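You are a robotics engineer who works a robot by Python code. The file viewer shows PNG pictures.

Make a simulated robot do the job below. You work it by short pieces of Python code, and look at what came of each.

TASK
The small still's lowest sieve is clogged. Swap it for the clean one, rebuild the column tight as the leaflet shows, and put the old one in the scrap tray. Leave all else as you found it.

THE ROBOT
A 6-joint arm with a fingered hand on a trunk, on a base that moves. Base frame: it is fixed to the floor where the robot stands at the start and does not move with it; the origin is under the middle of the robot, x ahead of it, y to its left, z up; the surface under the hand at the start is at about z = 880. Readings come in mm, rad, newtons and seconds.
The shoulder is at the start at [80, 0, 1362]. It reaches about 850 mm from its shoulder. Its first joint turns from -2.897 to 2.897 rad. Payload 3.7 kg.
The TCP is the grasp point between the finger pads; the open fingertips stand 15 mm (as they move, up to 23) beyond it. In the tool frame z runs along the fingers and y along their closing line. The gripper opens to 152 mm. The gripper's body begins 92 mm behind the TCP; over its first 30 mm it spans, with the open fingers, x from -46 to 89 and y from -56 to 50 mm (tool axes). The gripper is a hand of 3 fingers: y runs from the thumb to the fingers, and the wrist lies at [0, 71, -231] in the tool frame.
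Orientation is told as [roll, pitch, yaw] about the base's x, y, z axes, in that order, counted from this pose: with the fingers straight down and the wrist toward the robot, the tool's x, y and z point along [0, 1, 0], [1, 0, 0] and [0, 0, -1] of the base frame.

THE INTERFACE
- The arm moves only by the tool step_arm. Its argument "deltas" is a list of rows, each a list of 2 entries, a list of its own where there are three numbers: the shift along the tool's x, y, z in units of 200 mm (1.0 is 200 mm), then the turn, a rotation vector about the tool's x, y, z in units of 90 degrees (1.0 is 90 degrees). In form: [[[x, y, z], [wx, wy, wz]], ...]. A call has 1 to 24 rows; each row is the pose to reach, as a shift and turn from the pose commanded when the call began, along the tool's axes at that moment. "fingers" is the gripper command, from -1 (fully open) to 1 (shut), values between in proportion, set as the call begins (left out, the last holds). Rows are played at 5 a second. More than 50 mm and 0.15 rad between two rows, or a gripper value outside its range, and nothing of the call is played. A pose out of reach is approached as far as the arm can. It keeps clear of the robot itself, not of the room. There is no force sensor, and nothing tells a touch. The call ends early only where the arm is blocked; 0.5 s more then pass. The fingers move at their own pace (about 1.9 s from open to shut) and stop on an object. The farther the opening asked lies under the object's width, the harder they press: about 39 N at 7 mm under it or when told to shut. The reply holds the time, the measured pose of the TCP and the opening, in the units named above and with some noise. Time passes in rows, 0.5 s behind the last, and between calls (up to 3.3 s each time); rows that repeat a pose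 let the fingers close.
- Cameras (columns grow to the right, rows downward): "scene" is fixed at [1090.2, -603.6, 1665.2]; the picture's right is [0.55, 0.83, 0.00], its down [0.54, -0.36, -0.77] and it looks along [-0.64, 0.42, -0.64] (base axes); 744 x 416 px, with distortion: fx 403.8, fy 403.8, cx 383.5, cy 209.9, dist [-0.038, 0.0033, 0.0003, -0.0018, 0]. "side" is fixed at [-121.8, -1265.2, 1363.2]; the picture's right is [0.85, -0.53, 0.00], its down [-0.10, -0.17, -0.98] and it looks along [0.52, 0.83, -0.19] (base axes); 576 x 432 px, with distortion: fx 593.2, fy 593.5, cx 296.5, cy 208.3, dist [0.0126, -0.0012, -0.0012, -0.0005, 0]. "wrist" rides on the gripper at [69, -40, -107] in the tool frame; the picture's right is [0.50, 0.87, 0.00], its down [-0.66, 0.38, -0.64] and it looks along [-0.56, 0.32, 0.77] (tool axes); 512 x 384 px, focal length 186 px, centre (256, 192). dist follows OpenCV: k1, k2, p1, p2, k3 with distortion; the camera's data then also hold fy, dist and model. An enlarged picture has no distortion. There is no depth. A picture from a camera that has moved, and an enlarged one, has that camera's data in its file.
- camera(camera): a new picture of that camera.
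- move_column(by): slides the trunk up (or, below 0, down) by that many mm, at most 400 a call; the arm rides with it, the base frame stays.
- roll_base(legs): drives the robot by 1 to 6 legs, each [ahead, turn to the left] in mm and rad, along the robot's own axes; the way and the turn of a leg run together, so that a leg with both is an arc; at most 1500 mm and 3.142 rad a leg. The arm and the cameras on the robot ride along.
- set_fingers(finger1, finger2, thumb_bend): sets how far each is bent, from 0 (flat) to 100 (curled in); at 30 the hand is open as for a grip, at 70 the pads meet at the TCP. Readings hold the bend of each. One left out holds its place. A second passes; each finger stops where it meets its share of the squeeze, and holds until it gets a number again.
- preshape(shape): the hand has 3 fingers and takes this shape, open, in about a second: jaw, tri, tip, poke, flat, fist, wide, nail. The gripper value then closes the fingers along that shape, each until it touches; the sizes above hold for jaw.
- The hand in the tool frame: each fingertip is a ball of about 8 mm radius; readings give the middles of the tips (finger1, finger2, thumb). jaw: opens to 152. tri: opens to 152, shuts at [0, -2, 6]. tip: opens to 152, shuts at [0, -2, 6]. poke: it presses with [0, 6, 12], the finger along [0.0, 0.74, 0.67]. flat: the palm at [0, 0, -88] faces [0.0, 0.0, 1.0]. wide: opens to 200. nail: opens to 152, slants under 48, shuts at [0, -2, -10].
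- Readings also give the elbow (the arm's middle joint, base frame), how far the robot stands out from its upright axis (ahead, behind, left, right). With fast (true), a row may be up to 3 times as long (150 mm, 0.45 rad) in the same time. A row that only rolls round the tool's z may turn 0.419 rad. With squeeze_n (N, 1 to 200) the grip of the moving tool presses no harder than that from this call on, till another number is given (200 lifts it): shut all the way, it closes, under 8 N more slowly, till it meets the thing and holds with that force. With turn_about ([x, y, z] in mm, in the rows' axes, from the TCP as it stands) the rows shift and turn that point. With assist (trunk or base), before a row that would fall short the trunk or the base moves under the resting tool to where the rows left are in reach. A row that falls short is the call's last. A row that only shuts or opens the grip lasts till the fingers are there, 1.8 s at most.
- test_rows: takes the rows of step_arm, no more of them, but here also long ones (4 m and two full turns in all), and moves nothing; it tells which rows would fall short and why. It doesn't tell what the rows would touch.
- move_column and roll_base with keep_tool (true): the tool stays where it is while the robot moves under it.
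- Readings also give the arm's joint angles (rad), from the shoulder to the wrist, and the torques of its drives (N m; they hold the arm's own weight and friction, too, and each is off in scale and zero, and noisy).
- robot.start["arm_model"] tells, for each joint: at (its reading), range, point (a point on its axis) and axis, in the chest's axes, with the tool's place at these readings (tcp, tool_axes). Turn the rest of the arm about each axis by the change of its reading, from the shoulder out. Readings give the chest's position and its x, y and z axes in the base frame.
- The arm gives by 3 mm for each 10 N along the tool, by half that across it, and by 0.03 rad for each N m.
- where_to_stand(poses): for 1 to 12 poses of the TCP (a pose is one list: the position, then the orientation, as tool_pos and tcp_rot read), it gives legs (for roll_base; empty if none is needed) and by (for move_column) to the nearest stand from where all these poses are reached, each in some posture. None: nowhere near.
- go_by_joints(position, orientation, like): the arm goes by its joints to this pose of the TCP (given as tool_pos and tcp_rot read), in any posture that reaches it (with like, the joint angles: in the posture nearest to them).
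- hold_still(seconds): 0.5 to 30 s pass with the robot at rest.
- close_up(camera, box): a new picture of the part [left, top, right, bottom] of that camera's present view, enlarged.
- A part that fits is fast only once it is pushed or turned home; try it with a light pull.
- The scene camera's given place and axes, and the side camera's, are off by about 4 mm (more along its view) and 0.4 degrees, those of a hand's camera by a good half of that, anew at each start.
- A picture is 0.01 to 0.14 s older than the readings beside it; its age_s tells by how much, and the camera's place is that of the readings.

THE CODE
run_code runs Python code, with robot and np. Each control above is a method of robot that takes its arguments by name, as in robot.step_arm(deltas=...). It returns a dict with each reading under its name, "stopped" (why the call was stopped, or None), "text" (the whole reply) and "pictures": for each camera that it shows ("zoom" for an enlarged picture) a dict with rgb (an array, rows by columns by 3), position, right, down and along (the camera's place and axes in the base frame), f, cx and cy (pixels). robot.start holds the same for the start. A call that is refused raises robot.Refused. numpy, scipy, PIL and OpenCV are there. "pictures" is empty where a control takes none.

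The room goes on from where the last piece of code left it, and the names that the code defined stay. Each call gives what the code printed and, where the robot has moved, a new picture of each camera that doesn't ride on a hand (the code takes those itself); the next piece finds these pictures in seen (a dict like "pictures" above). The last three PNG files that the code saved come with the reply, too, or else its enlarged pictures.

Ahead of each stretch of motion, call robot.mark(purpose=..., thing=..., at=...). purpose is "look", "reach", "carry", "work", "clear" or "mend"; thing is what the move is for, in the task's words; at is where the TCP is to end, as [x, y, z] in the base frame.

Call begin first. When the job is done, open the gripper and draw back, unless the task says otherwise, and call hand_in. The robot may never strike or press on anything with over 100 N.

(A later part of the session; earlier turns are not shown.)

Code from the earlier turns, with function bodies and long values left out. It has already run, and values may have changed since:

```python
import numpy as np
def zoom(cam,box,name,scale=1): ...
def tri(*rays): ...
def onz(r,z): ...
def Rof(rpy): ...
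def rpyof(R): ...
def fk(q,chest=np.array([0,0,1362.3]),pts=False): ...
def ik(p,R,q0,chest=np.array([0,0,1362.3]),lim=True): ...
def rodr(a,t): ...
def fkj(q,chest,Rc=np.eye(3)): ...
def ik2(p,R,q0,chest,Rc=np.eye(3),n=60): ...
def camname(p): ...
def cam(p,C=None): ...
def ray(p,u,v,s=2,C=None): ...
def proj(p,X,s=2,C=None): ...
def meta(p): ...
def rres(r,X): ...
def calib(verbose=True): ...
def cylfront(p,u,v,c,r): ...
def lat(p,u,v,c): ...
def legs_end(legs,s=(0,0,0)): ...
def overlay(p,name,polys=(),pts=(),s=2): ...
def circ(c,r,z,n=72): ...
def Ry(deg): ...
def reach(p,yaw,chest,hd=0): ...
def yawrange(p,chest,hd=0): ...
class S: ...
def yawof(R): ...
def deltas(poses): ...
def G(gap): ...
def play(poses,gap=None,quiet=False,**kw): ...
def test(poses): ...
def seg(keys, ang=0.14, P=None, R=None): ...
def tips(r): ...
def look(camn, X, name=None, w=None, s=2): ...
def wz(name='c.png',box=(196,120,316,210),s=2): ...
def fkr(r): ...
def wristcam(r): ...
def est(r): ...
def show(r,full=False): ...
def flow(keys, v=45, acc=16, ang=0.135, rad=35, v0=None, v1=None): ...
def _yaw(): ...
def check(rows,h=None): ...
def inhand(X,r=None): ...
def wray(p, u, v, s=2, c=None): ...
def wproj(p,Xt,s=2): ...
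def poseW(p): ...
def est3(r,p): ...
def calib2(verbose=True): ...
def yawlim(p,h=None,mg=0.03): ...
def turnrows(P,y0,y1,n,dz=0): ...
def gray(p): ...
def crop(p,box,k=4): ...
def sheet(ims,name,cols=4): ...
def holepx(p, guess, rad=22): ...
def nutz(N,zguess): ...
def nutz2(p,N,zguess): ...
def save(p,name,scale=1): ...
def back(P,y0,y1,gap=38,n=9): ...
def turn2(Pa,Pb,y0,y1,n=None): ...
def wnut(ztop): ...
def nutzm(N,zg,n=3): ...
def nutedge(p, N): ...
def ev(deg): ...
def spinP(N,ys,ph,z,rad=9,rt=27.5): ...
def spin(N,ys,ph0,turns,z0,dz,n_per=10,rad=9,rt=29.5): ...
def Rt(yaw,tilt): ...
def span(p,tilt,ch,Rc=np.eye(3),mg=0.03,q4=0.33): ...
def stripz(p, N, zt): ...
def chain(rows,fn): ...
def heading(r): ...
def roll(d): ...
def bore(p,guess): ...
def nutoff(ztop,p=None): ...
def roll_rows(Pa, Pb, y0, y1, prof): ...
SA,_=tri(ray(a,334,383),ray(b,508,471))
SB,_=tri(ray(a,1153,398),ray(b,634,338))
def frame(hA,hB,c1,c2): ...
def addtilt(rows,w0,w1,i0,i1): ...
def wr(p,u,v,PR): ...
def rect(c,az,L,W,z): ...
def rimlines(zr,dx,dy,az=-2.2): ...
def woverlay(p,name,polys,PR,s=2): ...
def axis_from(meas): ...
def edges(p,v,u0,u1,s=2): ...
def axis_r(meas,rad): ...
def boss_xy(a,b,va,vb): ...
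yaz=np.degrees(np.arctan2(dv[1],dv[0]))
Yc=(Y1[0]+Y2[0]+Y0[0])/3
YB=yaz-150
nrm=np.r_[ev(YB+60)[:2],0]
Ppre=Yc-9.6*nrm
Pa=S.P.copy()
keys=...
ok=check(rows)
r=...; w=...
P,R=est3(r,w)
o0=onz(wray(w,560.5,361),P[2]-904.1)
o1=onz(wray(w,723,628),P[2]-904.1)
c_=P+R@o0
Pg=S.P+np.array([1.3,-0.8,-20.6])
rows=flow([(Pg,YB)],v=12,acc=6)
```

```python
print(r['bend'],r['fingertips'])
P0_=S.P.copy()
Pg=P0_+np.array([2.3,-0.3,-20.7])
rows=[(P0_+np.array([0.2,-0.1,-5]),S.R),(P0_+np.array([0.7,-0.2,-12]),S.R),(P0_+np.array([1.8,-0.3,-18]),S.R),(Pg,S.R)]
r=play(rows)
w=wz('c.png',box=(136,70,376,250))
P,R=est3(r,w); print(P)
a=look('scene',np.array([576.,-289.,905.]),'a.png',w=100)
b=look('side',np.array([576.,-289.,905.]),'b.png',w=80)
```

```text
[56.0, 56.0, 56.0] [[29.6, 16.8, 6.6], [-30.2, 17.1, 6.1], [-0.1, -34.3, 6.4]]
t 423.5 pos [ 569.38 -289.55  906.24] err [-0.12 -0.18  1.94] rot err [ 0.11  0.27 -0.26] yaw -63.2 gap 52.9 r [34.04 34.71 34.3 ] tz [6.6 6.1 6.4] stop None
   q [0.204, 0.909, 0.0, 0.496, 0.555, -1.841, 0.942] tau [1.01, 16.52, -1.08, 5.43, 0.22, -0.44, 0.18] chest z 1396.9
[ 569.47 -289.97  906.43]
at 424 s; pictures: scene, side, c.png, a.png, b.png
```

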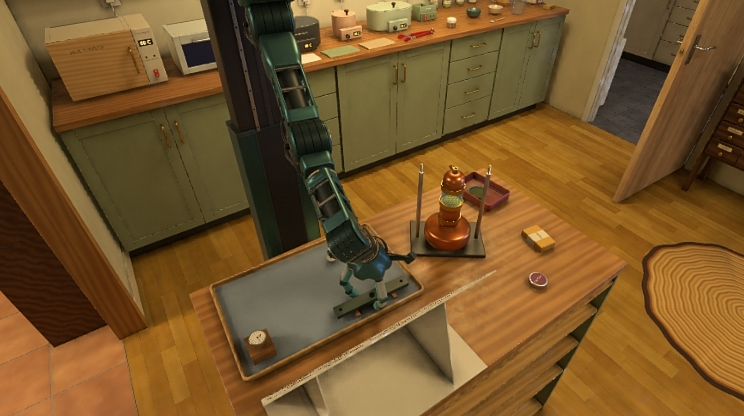

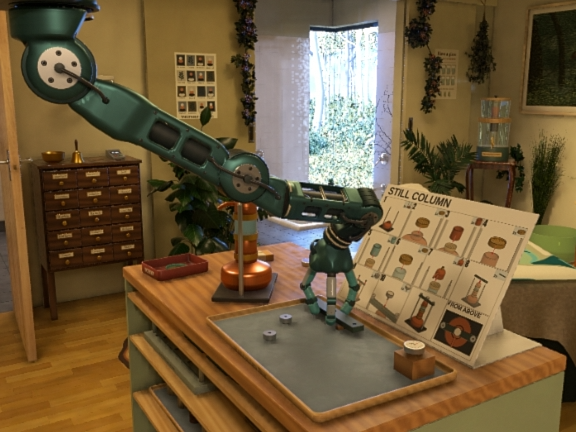

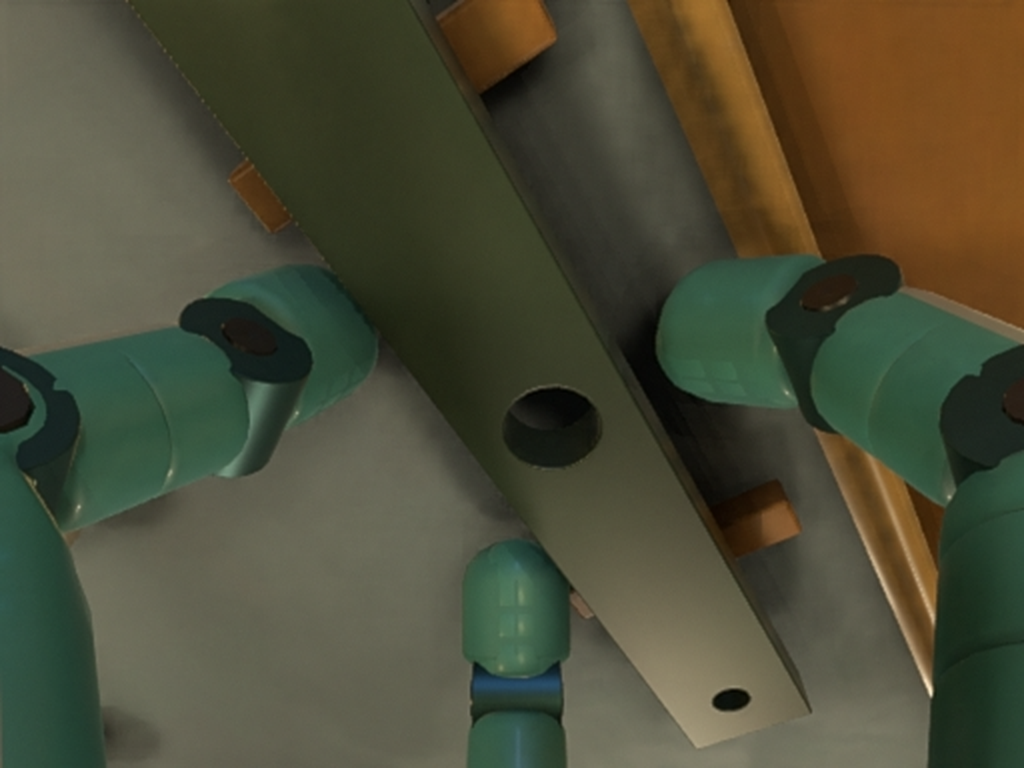

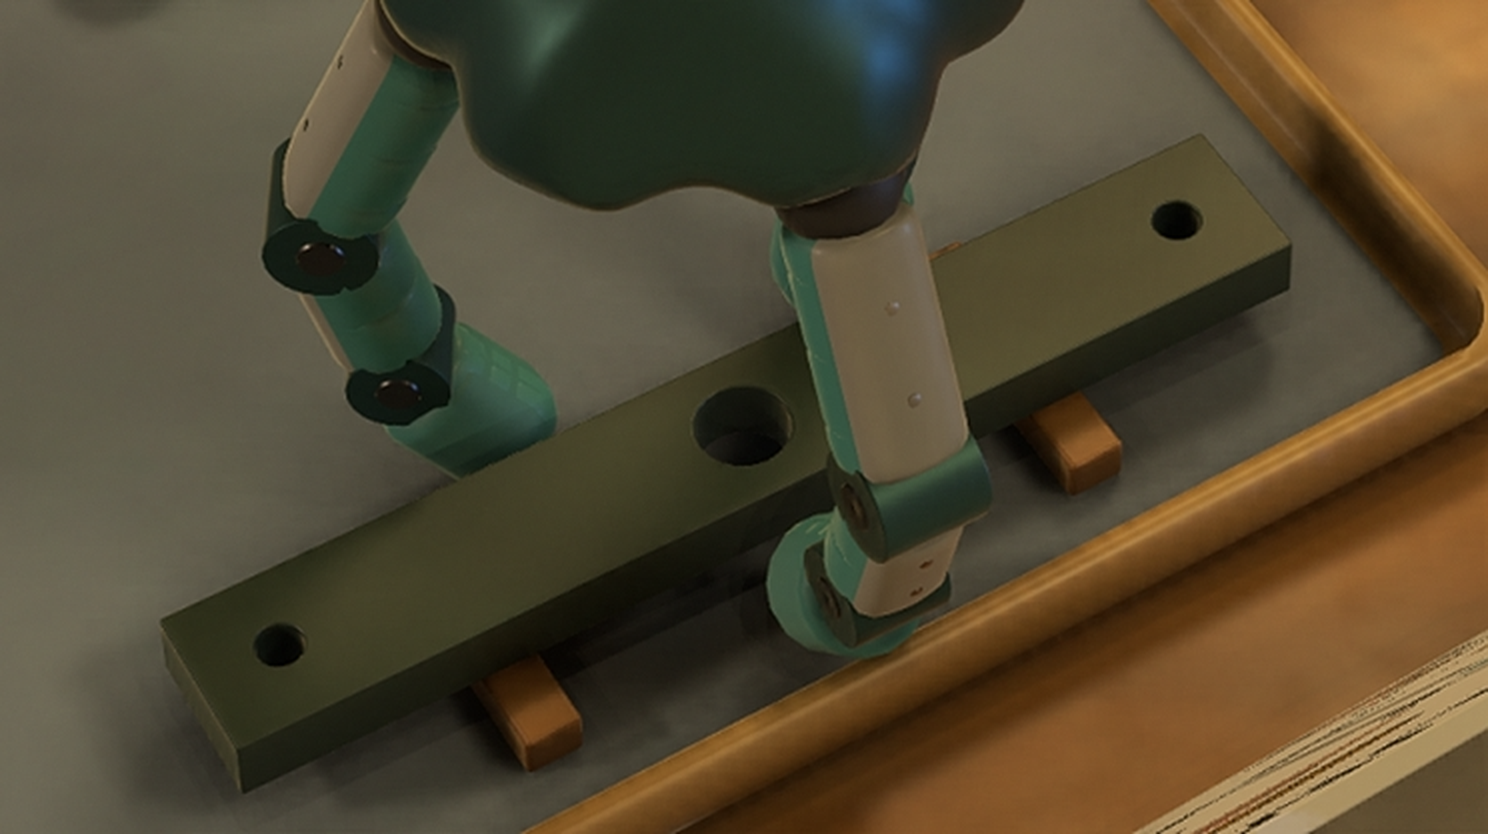

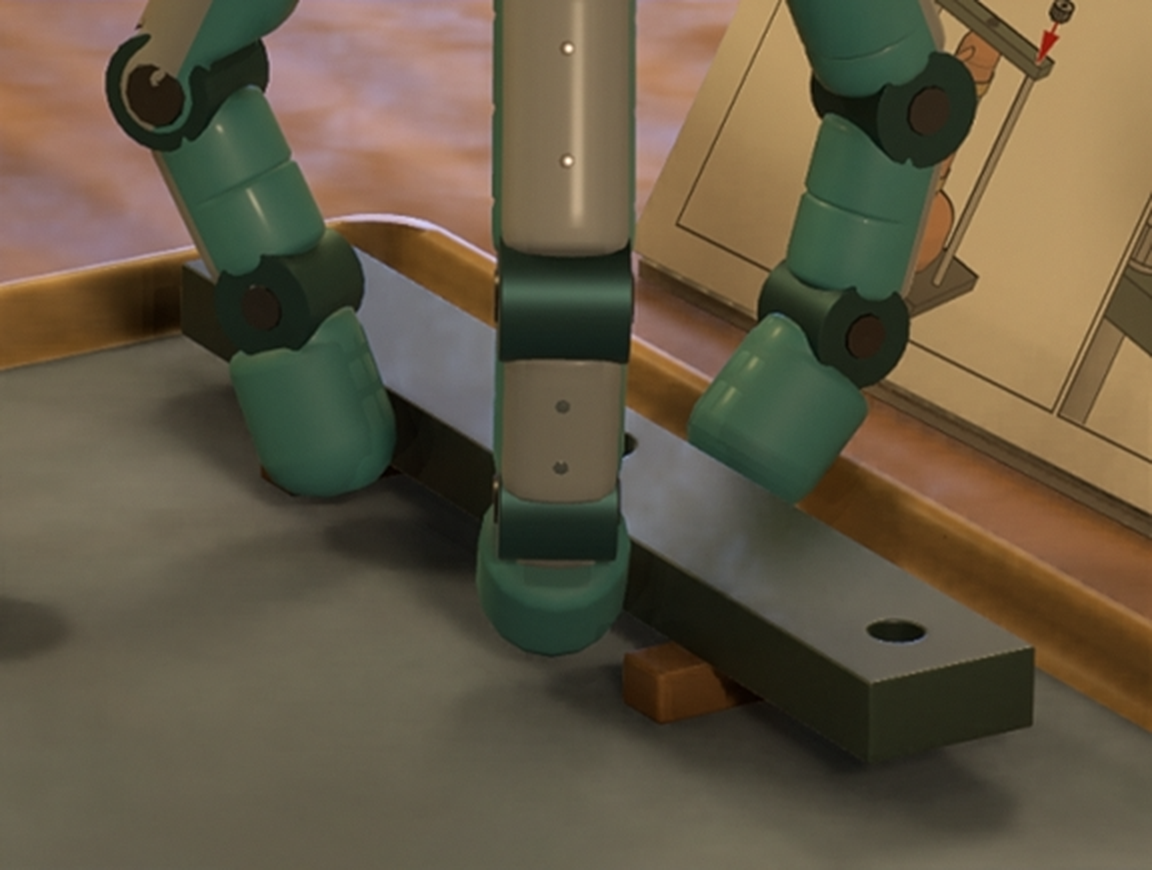

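```python
r=robot.set_fingers(finger1=65,finger2=59.3,thumb_bend=59.3); show(r); print(r['bend'])
w=wz('c.png',box=(136,70,376,250))
a=look('scene',np.array([576.,-289.,905.]),'a.png',w=100)
b=look('side',np.array([576.,-289.,905.]),'b.png',w=80)
```

```text
t 424.8 pos [ 569.52 -289.56  906.91] err [ 0.02 -0.19  2.61] rot err [ 0.1   0.2  -0.11] yaw -63.1 gap 32.8 r [25.38 29.99 29.5 ] tz [8.5 5.9 7. ] stop None
   q [0.204, 0.908, 0.0, 0.501, 0.555, -1.843, 0.942] tau [0.89, 15.47, -0.29, 3.86, 0.11, -0.4, 0.2] chest z 1397.0
[60.0, 59.0, 60.0]
at 425 s; pictures: scene, side, c.png, a.png, b.png
```

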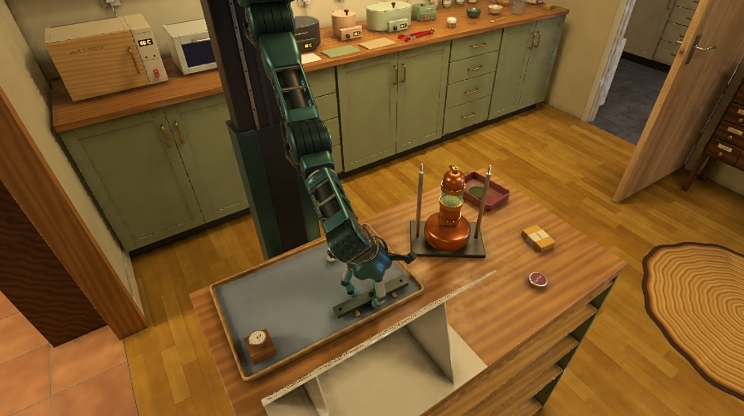

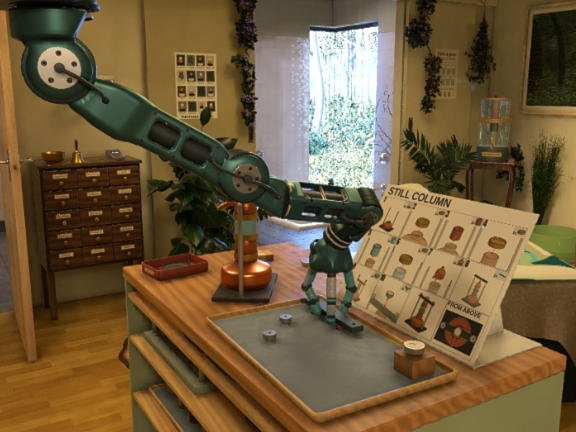

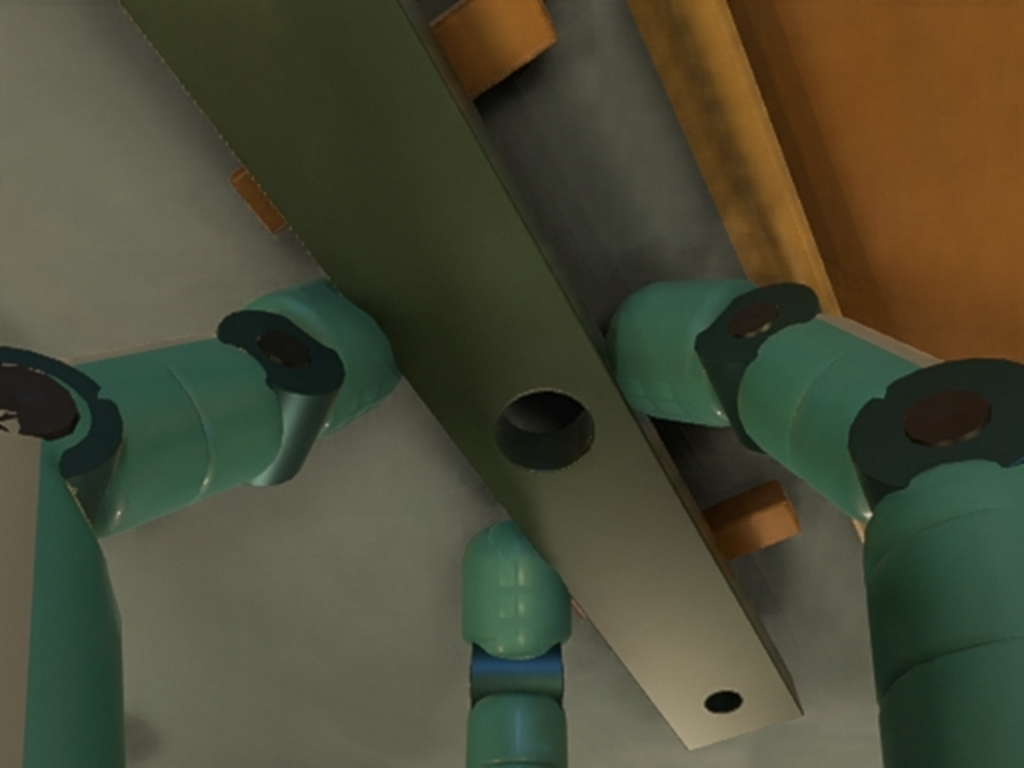

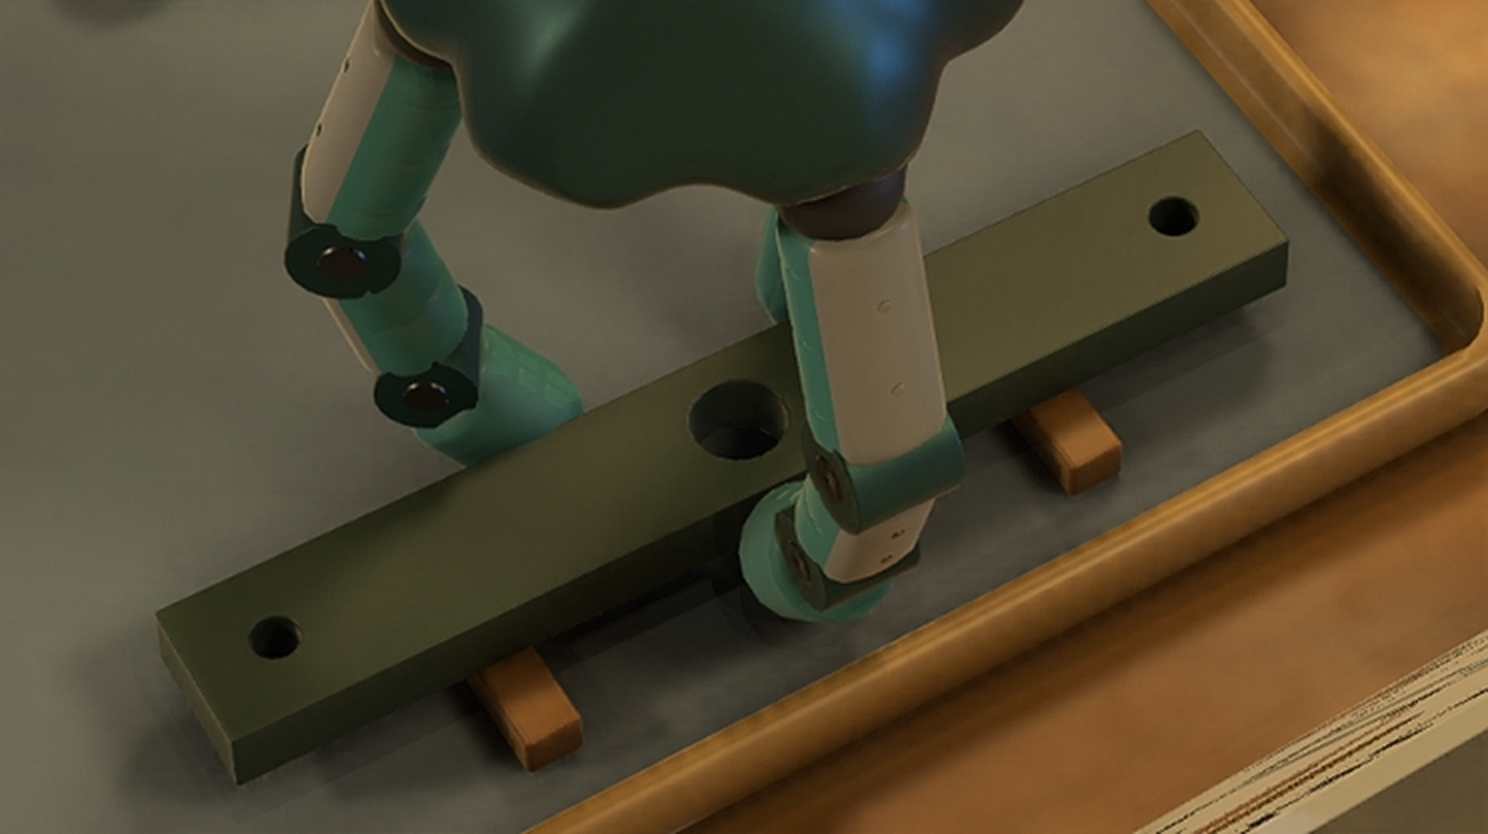

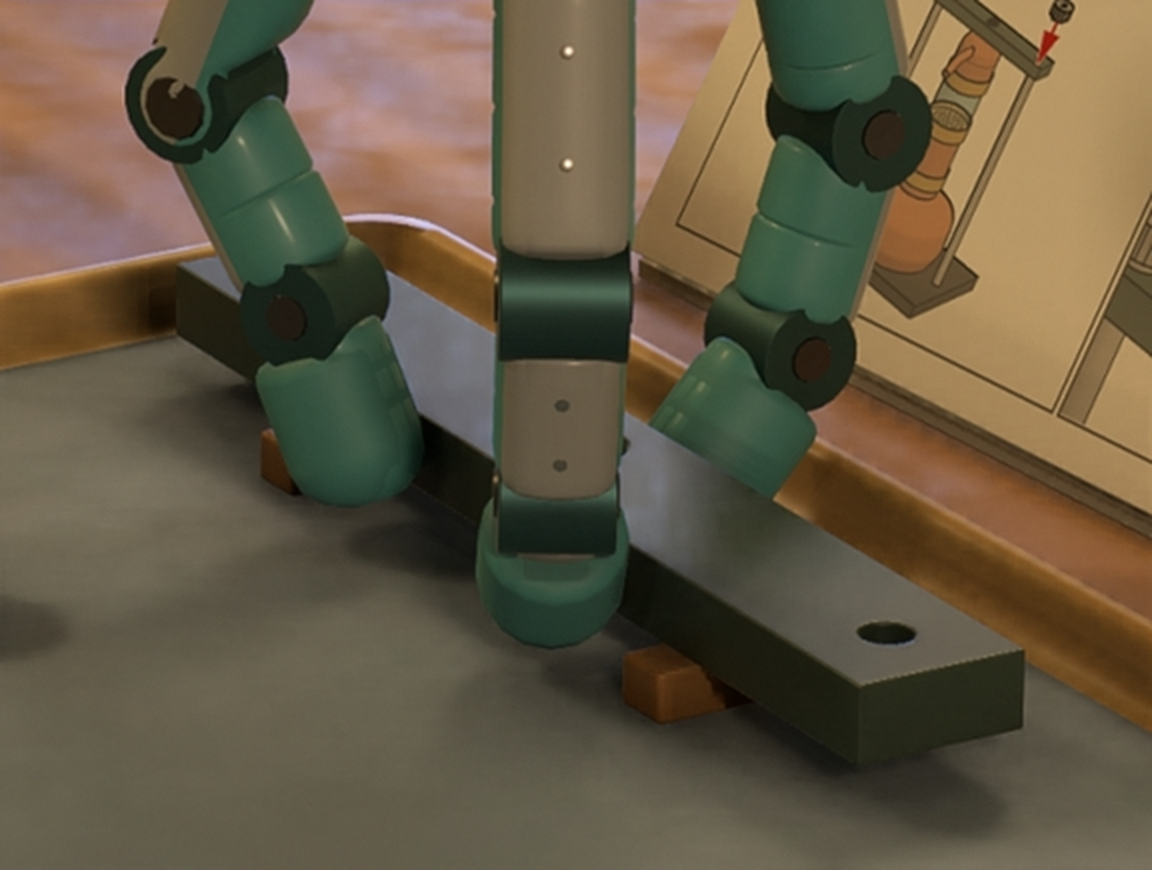

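```python
import dis
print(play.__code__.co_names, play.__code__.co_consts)
robot.mark(purpose="carry",thing="yoke",at=[510.6,-2.3,1123.5])
by=1475-r['chest position'][2]
r=robot.move_column(by=float(round(by))); S.P=S.P+np.array([0,0,round(by)]); show(r); S.last=r
w=wz('c.png',box=(136,70,376,250))
P,R=est3(r,w); print(P)
a=look('scene',np.array([576.,-289.,P[2]]),'a.png',w=120)
b=look('side',np.array([576.,-289.,P[2]]),'b.png',w=90)
```

```text
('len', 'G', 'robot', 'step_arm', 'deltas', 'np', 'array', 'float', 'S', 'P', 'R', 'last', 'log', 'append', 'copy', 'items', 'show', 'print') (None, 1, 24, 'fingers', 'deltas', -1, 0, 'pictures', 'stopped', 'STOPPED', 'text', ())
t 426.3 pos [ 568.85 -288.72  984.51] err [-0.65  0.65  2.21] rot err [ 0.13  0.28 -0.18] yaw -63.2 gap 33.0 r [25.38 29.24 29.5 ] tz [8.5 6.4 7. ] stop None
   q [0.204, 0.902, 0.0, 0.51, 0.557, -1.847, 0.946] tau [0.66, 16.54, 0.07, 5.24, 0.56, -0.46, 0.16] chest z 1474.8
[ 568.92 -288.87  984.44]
at 426 s; pictures: scene, side, c.png, a.png, b.png
```

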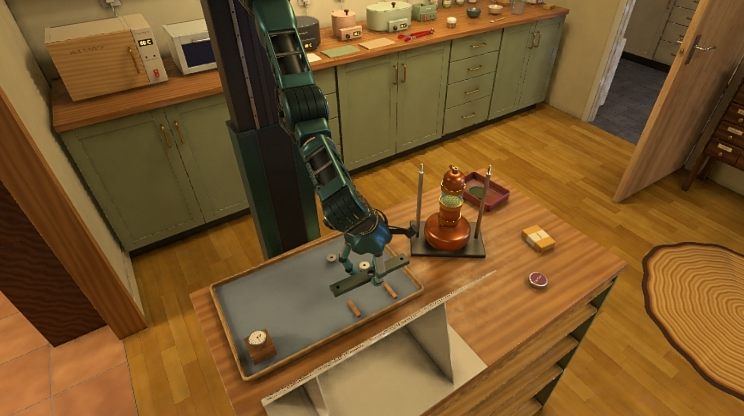

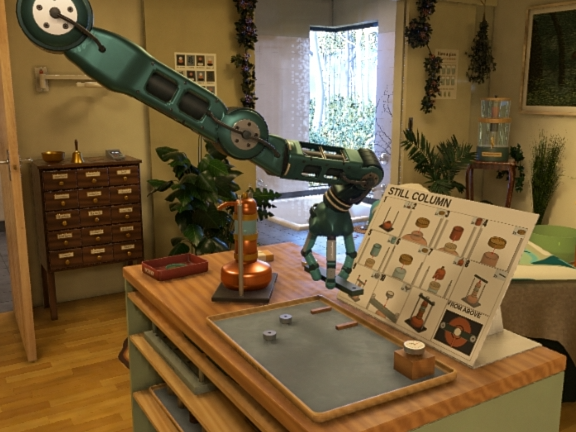

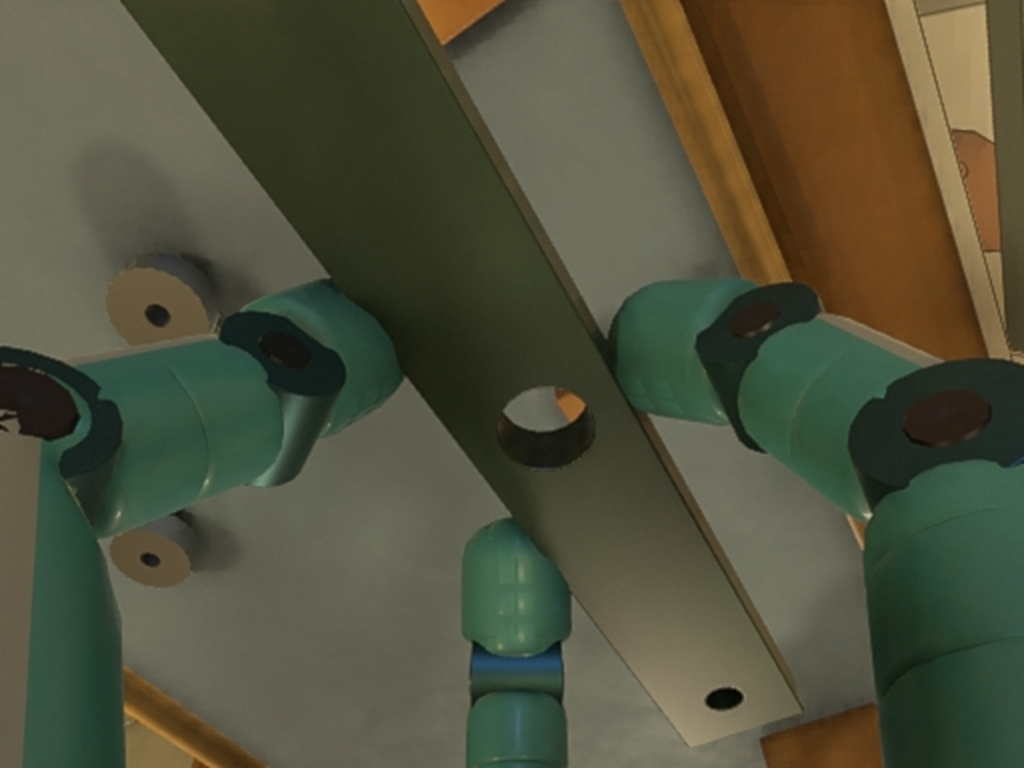

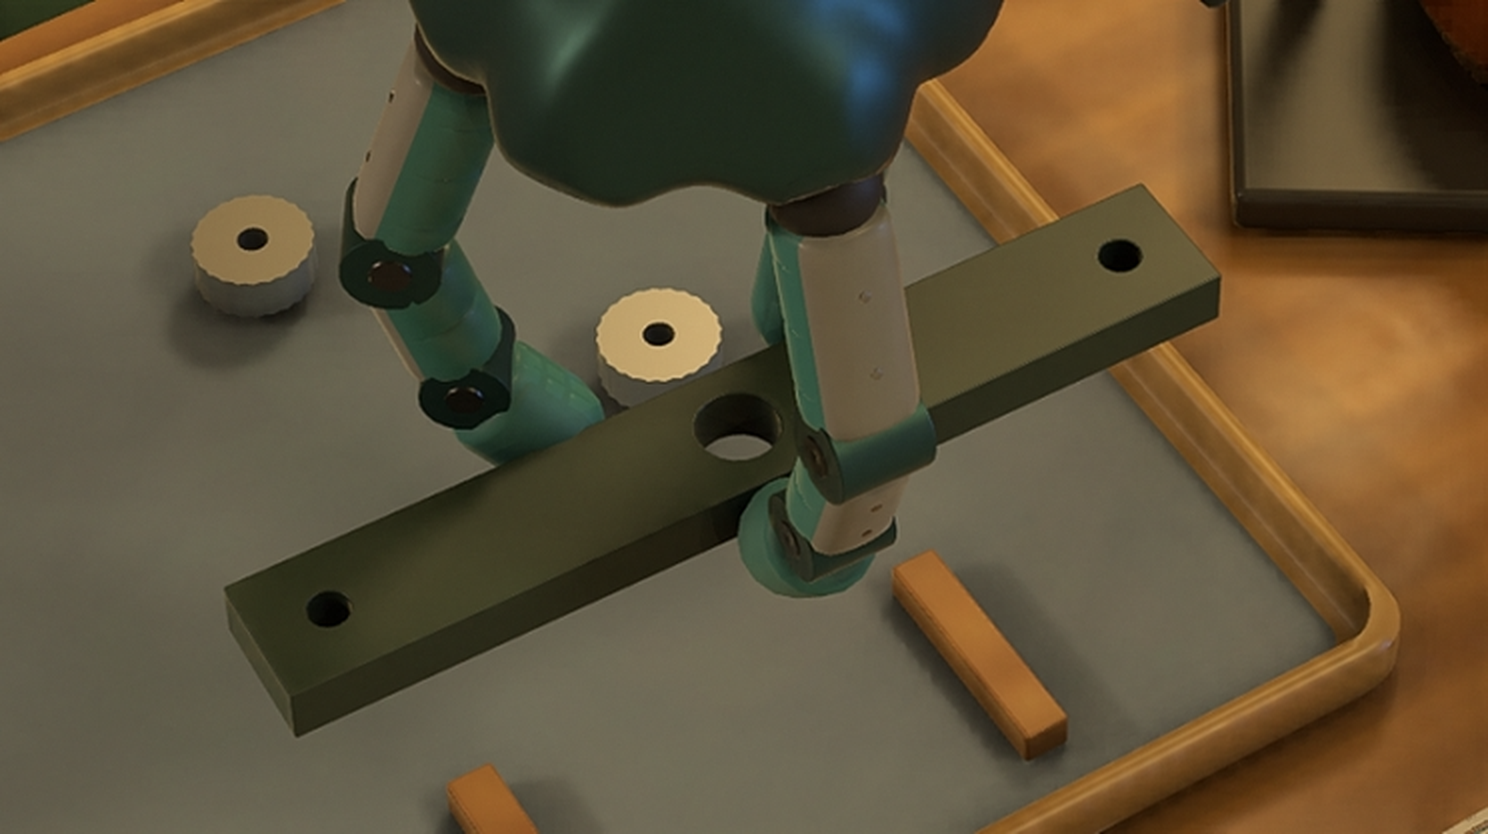

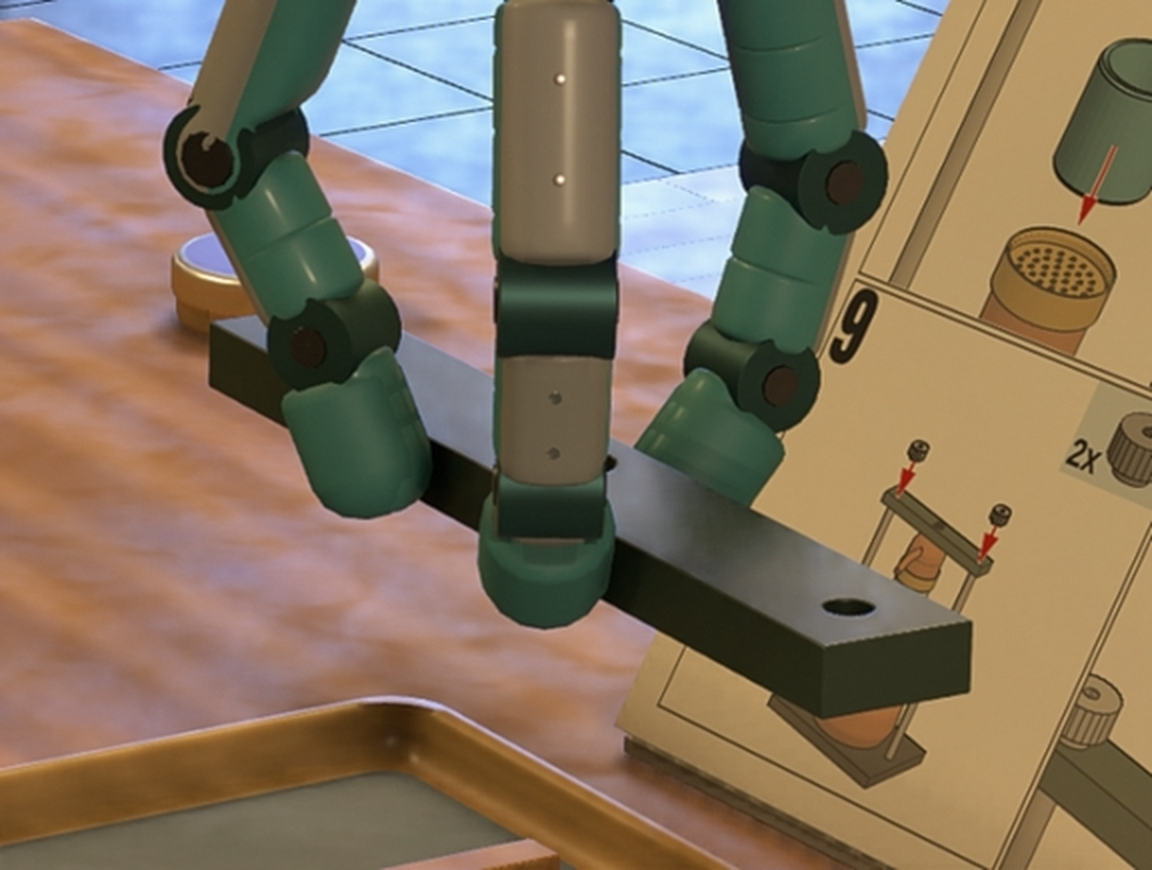

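```python
from scipy.optimize import least_squares
from scipy.spatial.transform import Rotation as Rot
def yoke_fit(obs,c0,az0,wobs=(),PR=None,dims=None):
    # model axes: u along (toward az), v left, w up ; origin: top centre ; points given as (su,sv,sw) or 'h-','h0','h+'
    def pt(k,L,W,T,H):
        if isinstance(k,str): return np.array([{'-':-H,'0':0,'+':H}[k[1]],0,0 if k[0]=='h' else -T])
        return np.array([k[0]*L/2,k[1]*W/2,-k[2]*T])
    def pose(x): return x[:3], Rot.from_euler('z',x[3],degrees=True).as_matrix()@Rot.from_euler('yx',x[4:6],degrees=True).as_matrix()
    def res(x):
        c,Q=pose(x); dm=dims if dims is not None else x[6:10]; out=[]
        for p,u,v,k in obs:
            X=c+Q@pt(k,*dm); o,d=ray(p,u,v); out+=list(np.cross(d,X-o))
        for p,u,v,k in wobs:
            X=c+Q@pt(k,*dm); o,d=wray(p,u,v); Xt=PR[1].T@(X-PR[0]); out+=list(0.5*np.cross(d/np.linalg.norm(d),Xt-o))
        return np.array(out)
    x0=np.r_[c0,az0,0,0] if dims is not None else np.r_[c0,az0,0,0,191,27,12,82]
    s=least_squares(res,x0); return s.x,pose(s.x),np.sqrt(np.mean(s.fun**2))
obs=[(a,226,590,(-1,1,0)),(a,293,696,(-1,-1,0)),(a,1221,277,(1,-1,0)),(a,1142,183,(1,1,0)),(a,297,737,(-1,-1,1)),(a,1218,315,(1,-1,1)),
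     (a,328,609,'h-'),(a,738,427,'h0'),(a,1120,256,'h+'),
     (b,822,645,(-1,1,0)),(b,970,622,(-1,-1,0)),(b,209,322,(1,1,0)),(b,822,716,(-1,1,1)),(b,970,692,(-1,-1,1)),(b,209,385,(1,1,1)),(b,849,606,'h-')]
x,(c,Q),e=yoke_fit(obs,np.array([575,-289,982.]),87); print(np.round(x,2),e)
YD=x[6:10].copy()
Yin=R.T@(c-P); Qin=R.T@Q; print('in hand',Yin,np.round(Qin,3))
print('wrist check',onz(wray(w,546,427),Yin[2]),onz(wray(w,724,699),(Yin-82*Qin[:,0])[2]),Yin-82*Qin[:,0])
```

```text
[ 574.41 -289.06  980.02   86.88   -0.22    1.17  191.29   27.31   11.28
   82.09] 0.1412801528383272
in hand [4.83 2.66 4.39] [[ 0.5  -0.87  0.01]
 [-0.87 -0.5   0.01]
 [-0.   -0.01 -1.  ]]
wrist check [5.55 3.11 4.39] [-37.02  75.92   4.59] [-36.15  73.69   4.59]
at 426 s; pictures: none, as the robot has not moved
```

```python
YS=-95.76
Cm=(np.array(SA)+np.array(SB))/2
Yin2=np.array([5.2,2.9,3.5])
Pt=Cm-Ry(YS)@Yin2; Pt[2]=1151.0; Pt[0]+=1.0; print(Pt)
keys=[(np.array([568,-283,1015.]),-72.),(np.array([565,-220,1078.]),-93.),(np.array([548,-120,1166.]),-102.),(np.array([Pt[0]+2,Pt[1]-8,1170.]),-96.5),(Pt,YS)]
rows=flow(keys,v=32,acc=9,rad=25,ang=0.11)
print(len(rows)); ok=check(rows)
for p,R_ in rows: print(np.round(p,1), round(float(np.degrees(np.arctan2(R_[1,1],R_[0,1]))),1))
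if ok and len(rows)<=24:
    r=play(rows)
    w=wz('c.png',box=(96,0,416,300))
    P,R=est3(r,w); print(P)
    a=look('scene',np.array([516.,-6.,1135.]),'a.png',w=105)
    b=look('side',np.array([516.,-6.,1135.]),'b.png',w=50)
```

```text
[ 512.02   -2.57 1151.  ]
17
rows 17 bad [] margin 0.046 q end [-0.37  0.71  0.    1.57  0.63 -1.85  2.37]
[ 569.3 -288.7  986. ] -64.0
[ 568.9 -286.7  995.8] -66.7
[ 568.2 -281.3 1011.1] -71.1
[ 567.3 -267.6 1030.3] -77.1
[ 566.4 -249.6 1048.4] -83.1
[ 565.4 -231.  1066.9] -89.2
[ 563.  -208.8 1087.8] -93.8
[ 559.2 -186.1 1107.9] -96.1
[ 555.4 -163.3 1127.9] -98.1
[ 551.5 -140.5 1147.9] -100.2
[ 546.  -115.  1163.4] -101.3
[ 537.5  -86.1 1167.2] -100.3
[ 528.4  -56.9 1168.3] -98.8
[ 519.7  -29.  1169.1] -97.4
[ 514.   -10.1 1164.1] -96.4
[ 512.3   -3.9 1154.2] -95.9
[ 512.    -2.6 1151. ] -95.8
t 430.0 pos [ 510.16   -1.4  1152.84] err [-1.86  1.17  1.84] rot err [ 0.03  0.06 -0.05] yaw -95.8 gap 32.4 r [25.38 29.3  29.5 ] tz [8.5 6.8 7. ] stop None
   q [-0.374, 0.709, 0.0, 1.58, 0.634, -1.852, 2.377] tau [0.96, 16.1, -0.68, 4.88, 0.38, 0.5, 0.03] chest z 1474.8
[ 510.71   -1.47 1152.49]
at 430 s; pictures: scene, side, c.png, a.png, b.png
```

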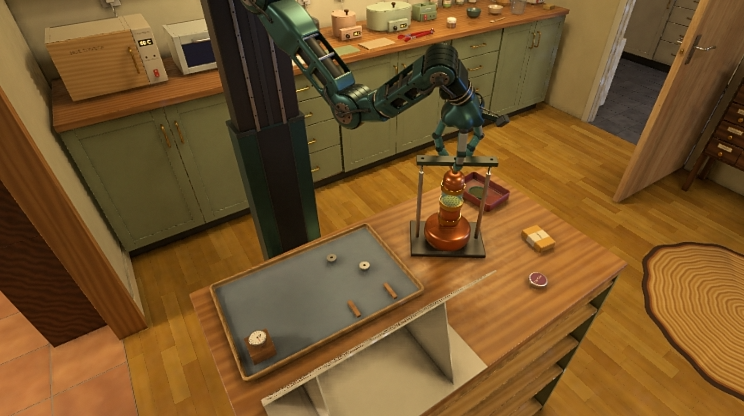

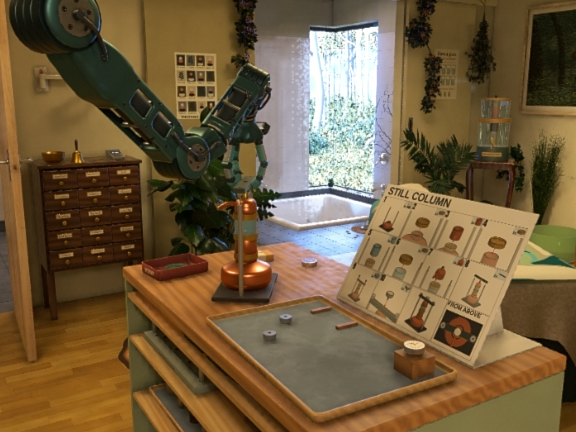

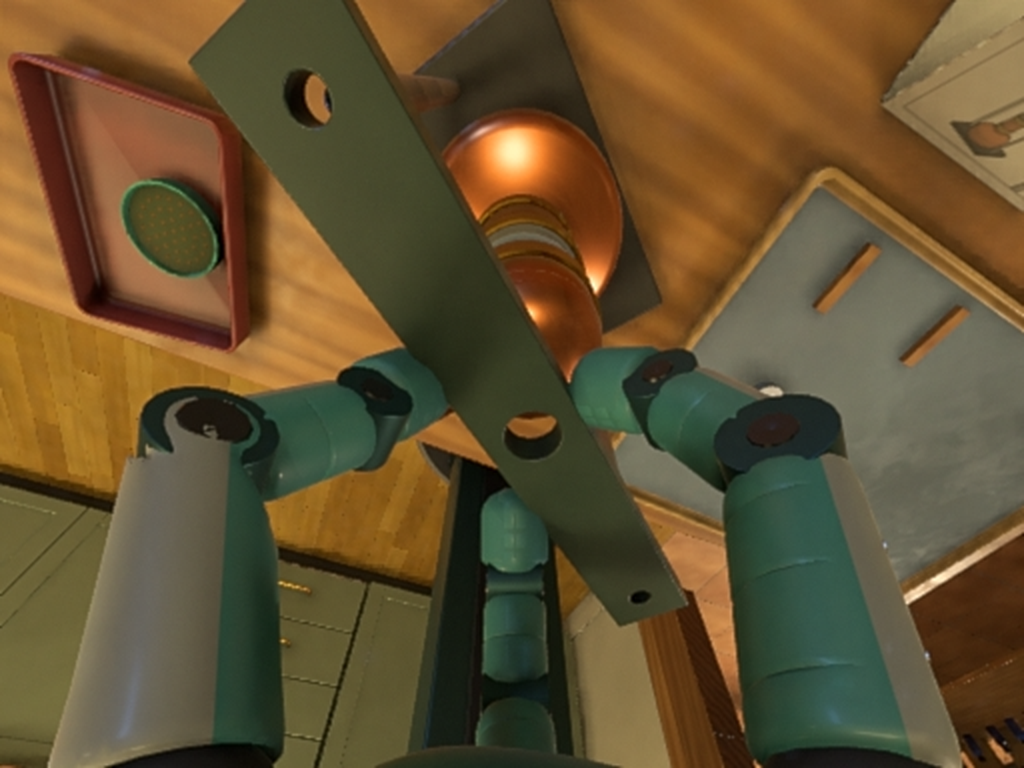

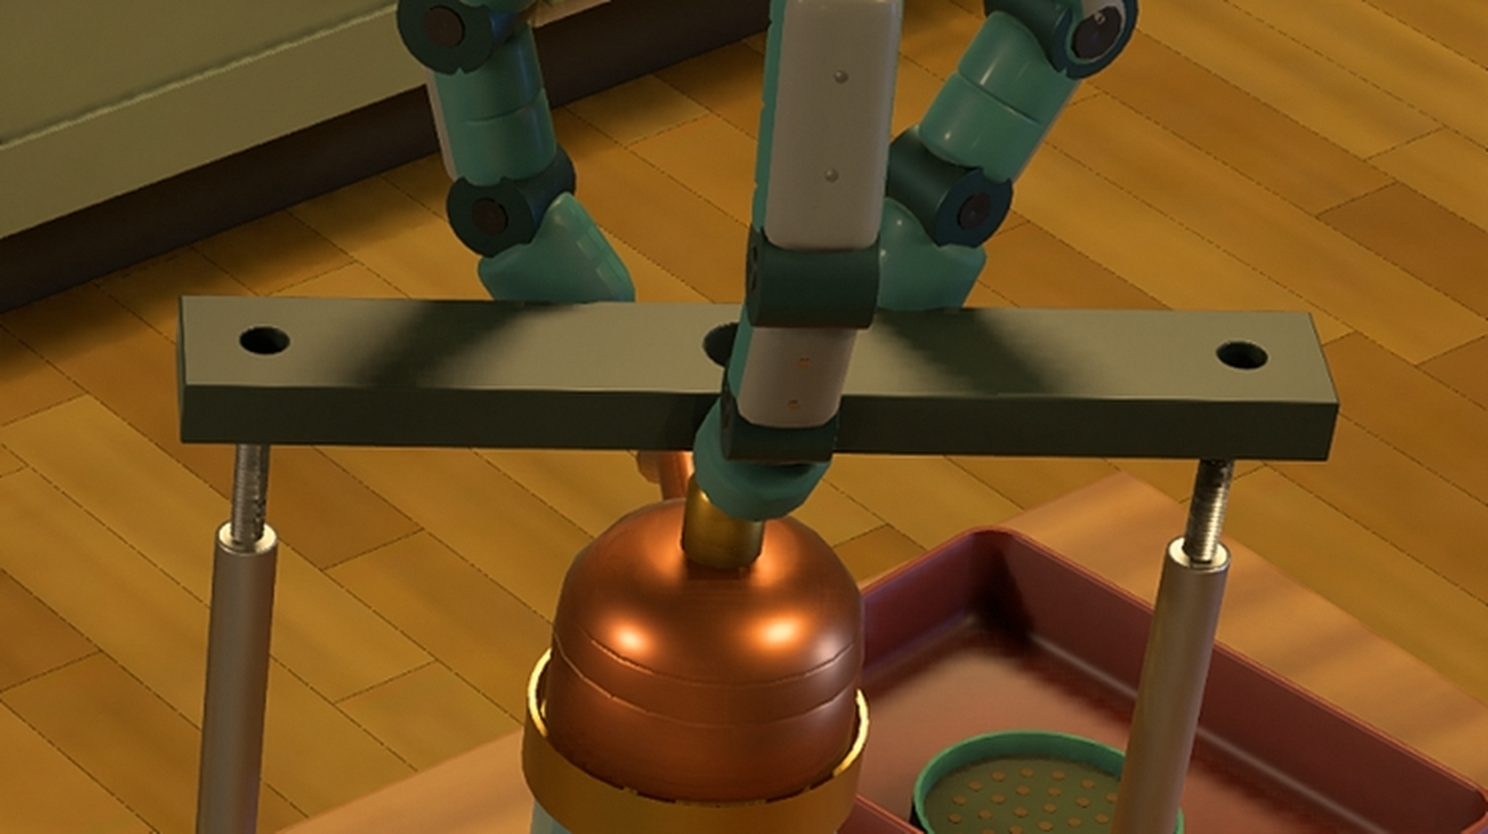

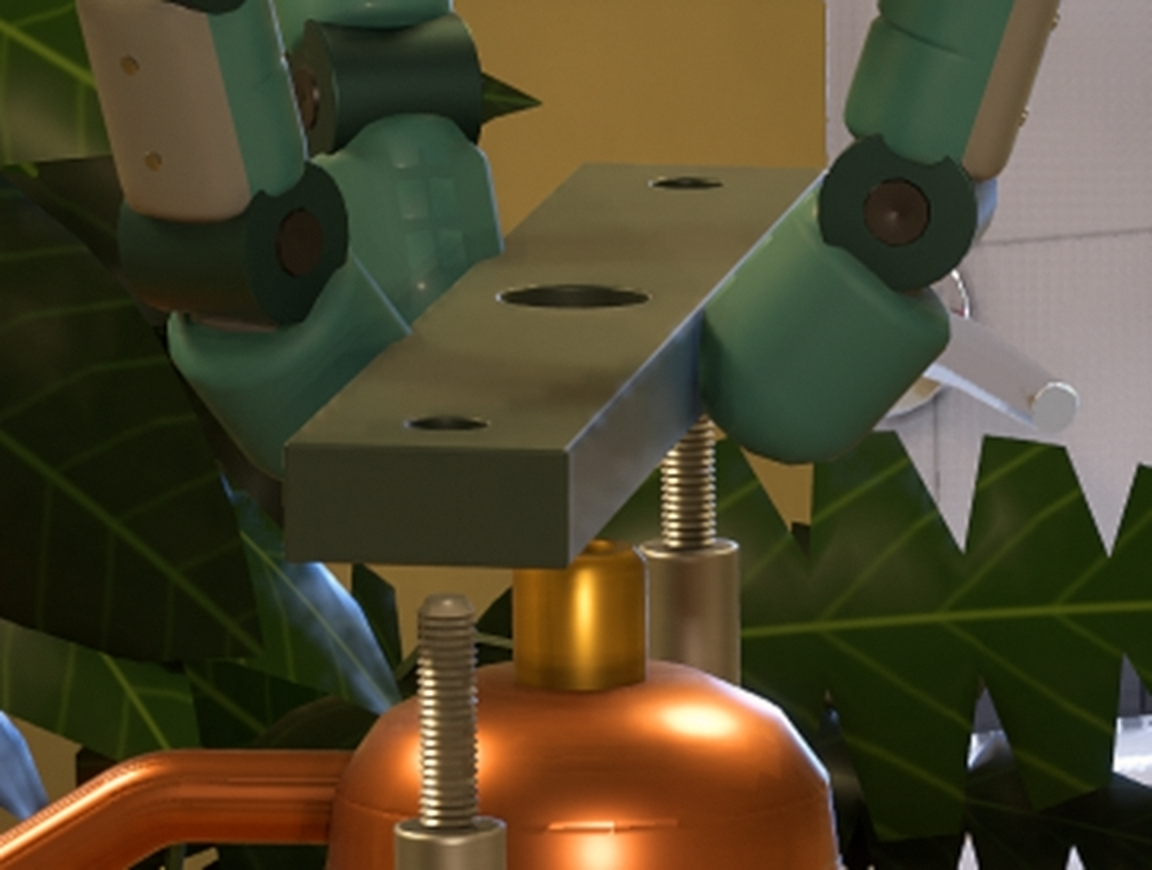

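```python
obs=[(a,182,296,(-1,1,0)),(a,187,385,(-1,-1,0)),(a,1338,403,(1,-1,0)),(a,1310,313,(1,1,0)),(a,182,442,(-1,-1,1)),(a,1328,460,(1,-1,1)),
     (a,265,340,'h-'),(a,1242,355,'h+'),
     (b,286,445,(-1,1,0)),(b,568,450,(-1,-1,0)),(b,584,163,(1,1,0)),(b,286,562,(-1,1,1)),(b,568,568,(-1,-1,1)),(b,447,423.5,'h-'),(b,573,296,'h0'),(b,685,183,'h+')]
x,(c,Q),e=yoke_fit(obs,np.array([516,-6,1149.]),54); print(np.round(x,2),e)
YD=x[6:10].copy()
for s in (-1,1): print('hole bottom',c+Q@np.array([s*YD[3],0,-YD[2]]))
print('A shoulder',tri(ray(a,247,538),ray(b,450,826)),'B shoulder',tri(ray(a,1199,555),ray(b,689,548)),SA,SB)
print('boss',axis_r([(b,513,640,-1),(b,646,640,1),(a,682,540,-1),(a,762,540,1)],7))
print('A',axis_r([(b,419,700,-1),(b,476,700,1),(a,234,480,-1),(a,268,480,1)],2.9),'B',axis_r([(b,662,500,-1),(b,715,500,1),(a,1192,500,-1),(a,1226,500,1)],2.9))
```

```text
[ 516.58   -5.58 1149.38   54.35   -0.11    0.46  191.18   27.57   11.59
   81.88] 0.11516590362100032
hole bottom [ 468.79  -72.05 1137.63]
hole bottom [ 564.24   61.03 1137.95]
A shoulder (array([ 468.2 ,  -72.51, 1109.  ]), [0.22, 0.22]) B shoulder (array([ 563.81,   60.75, 1108.91]), [0.18, 0.18]) [ 468.01  -72.58 1131.88] [ 563.79   60.62 1131.77]
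boss (array([516.16,  -6.24]), array([-0.07,  0.07, -0.24,  0.24]))
A (array([468.07, -72.43]), array([-0.1 ,  0.1 ,  0.01, -0.01])) B (array([563.68,  60.67]), array([ 0.02, -0.02, -0.12,  0.12]))
at 430 s; pictures: none, as the robot has not moved
```

```python
P0_=S.P.copy()
r=play([(P0_+np.array([-0.4,-0.4,-4.0]),S.R)])
a=look('scene',np.array([516.,-6.,1135.]),'a.png',w=105)
b=look('side',np.array([516.,-6.,1135.]),'b.png',w=50)
```

```text
t 430.6 pos [ 510.96   -1.15 1148.24] err [-0.66  1.82  1.24] rot err [0.14 0.04 0.01] yaw -95.8 gap 32.4 r [25.38 29.3  29.5 ] tz [8.5 6.8 7. ] stop None
   q [-0.374, 0.7, 0.0, 1.576, 0.634, -1.841, 2.368] tau [1.92, 15.69, -0.24, 5.3, 0.27, 0.54, 0.12] chest z 1474.8
at 431 s; pictures: scene, side, a.png, b.png
```

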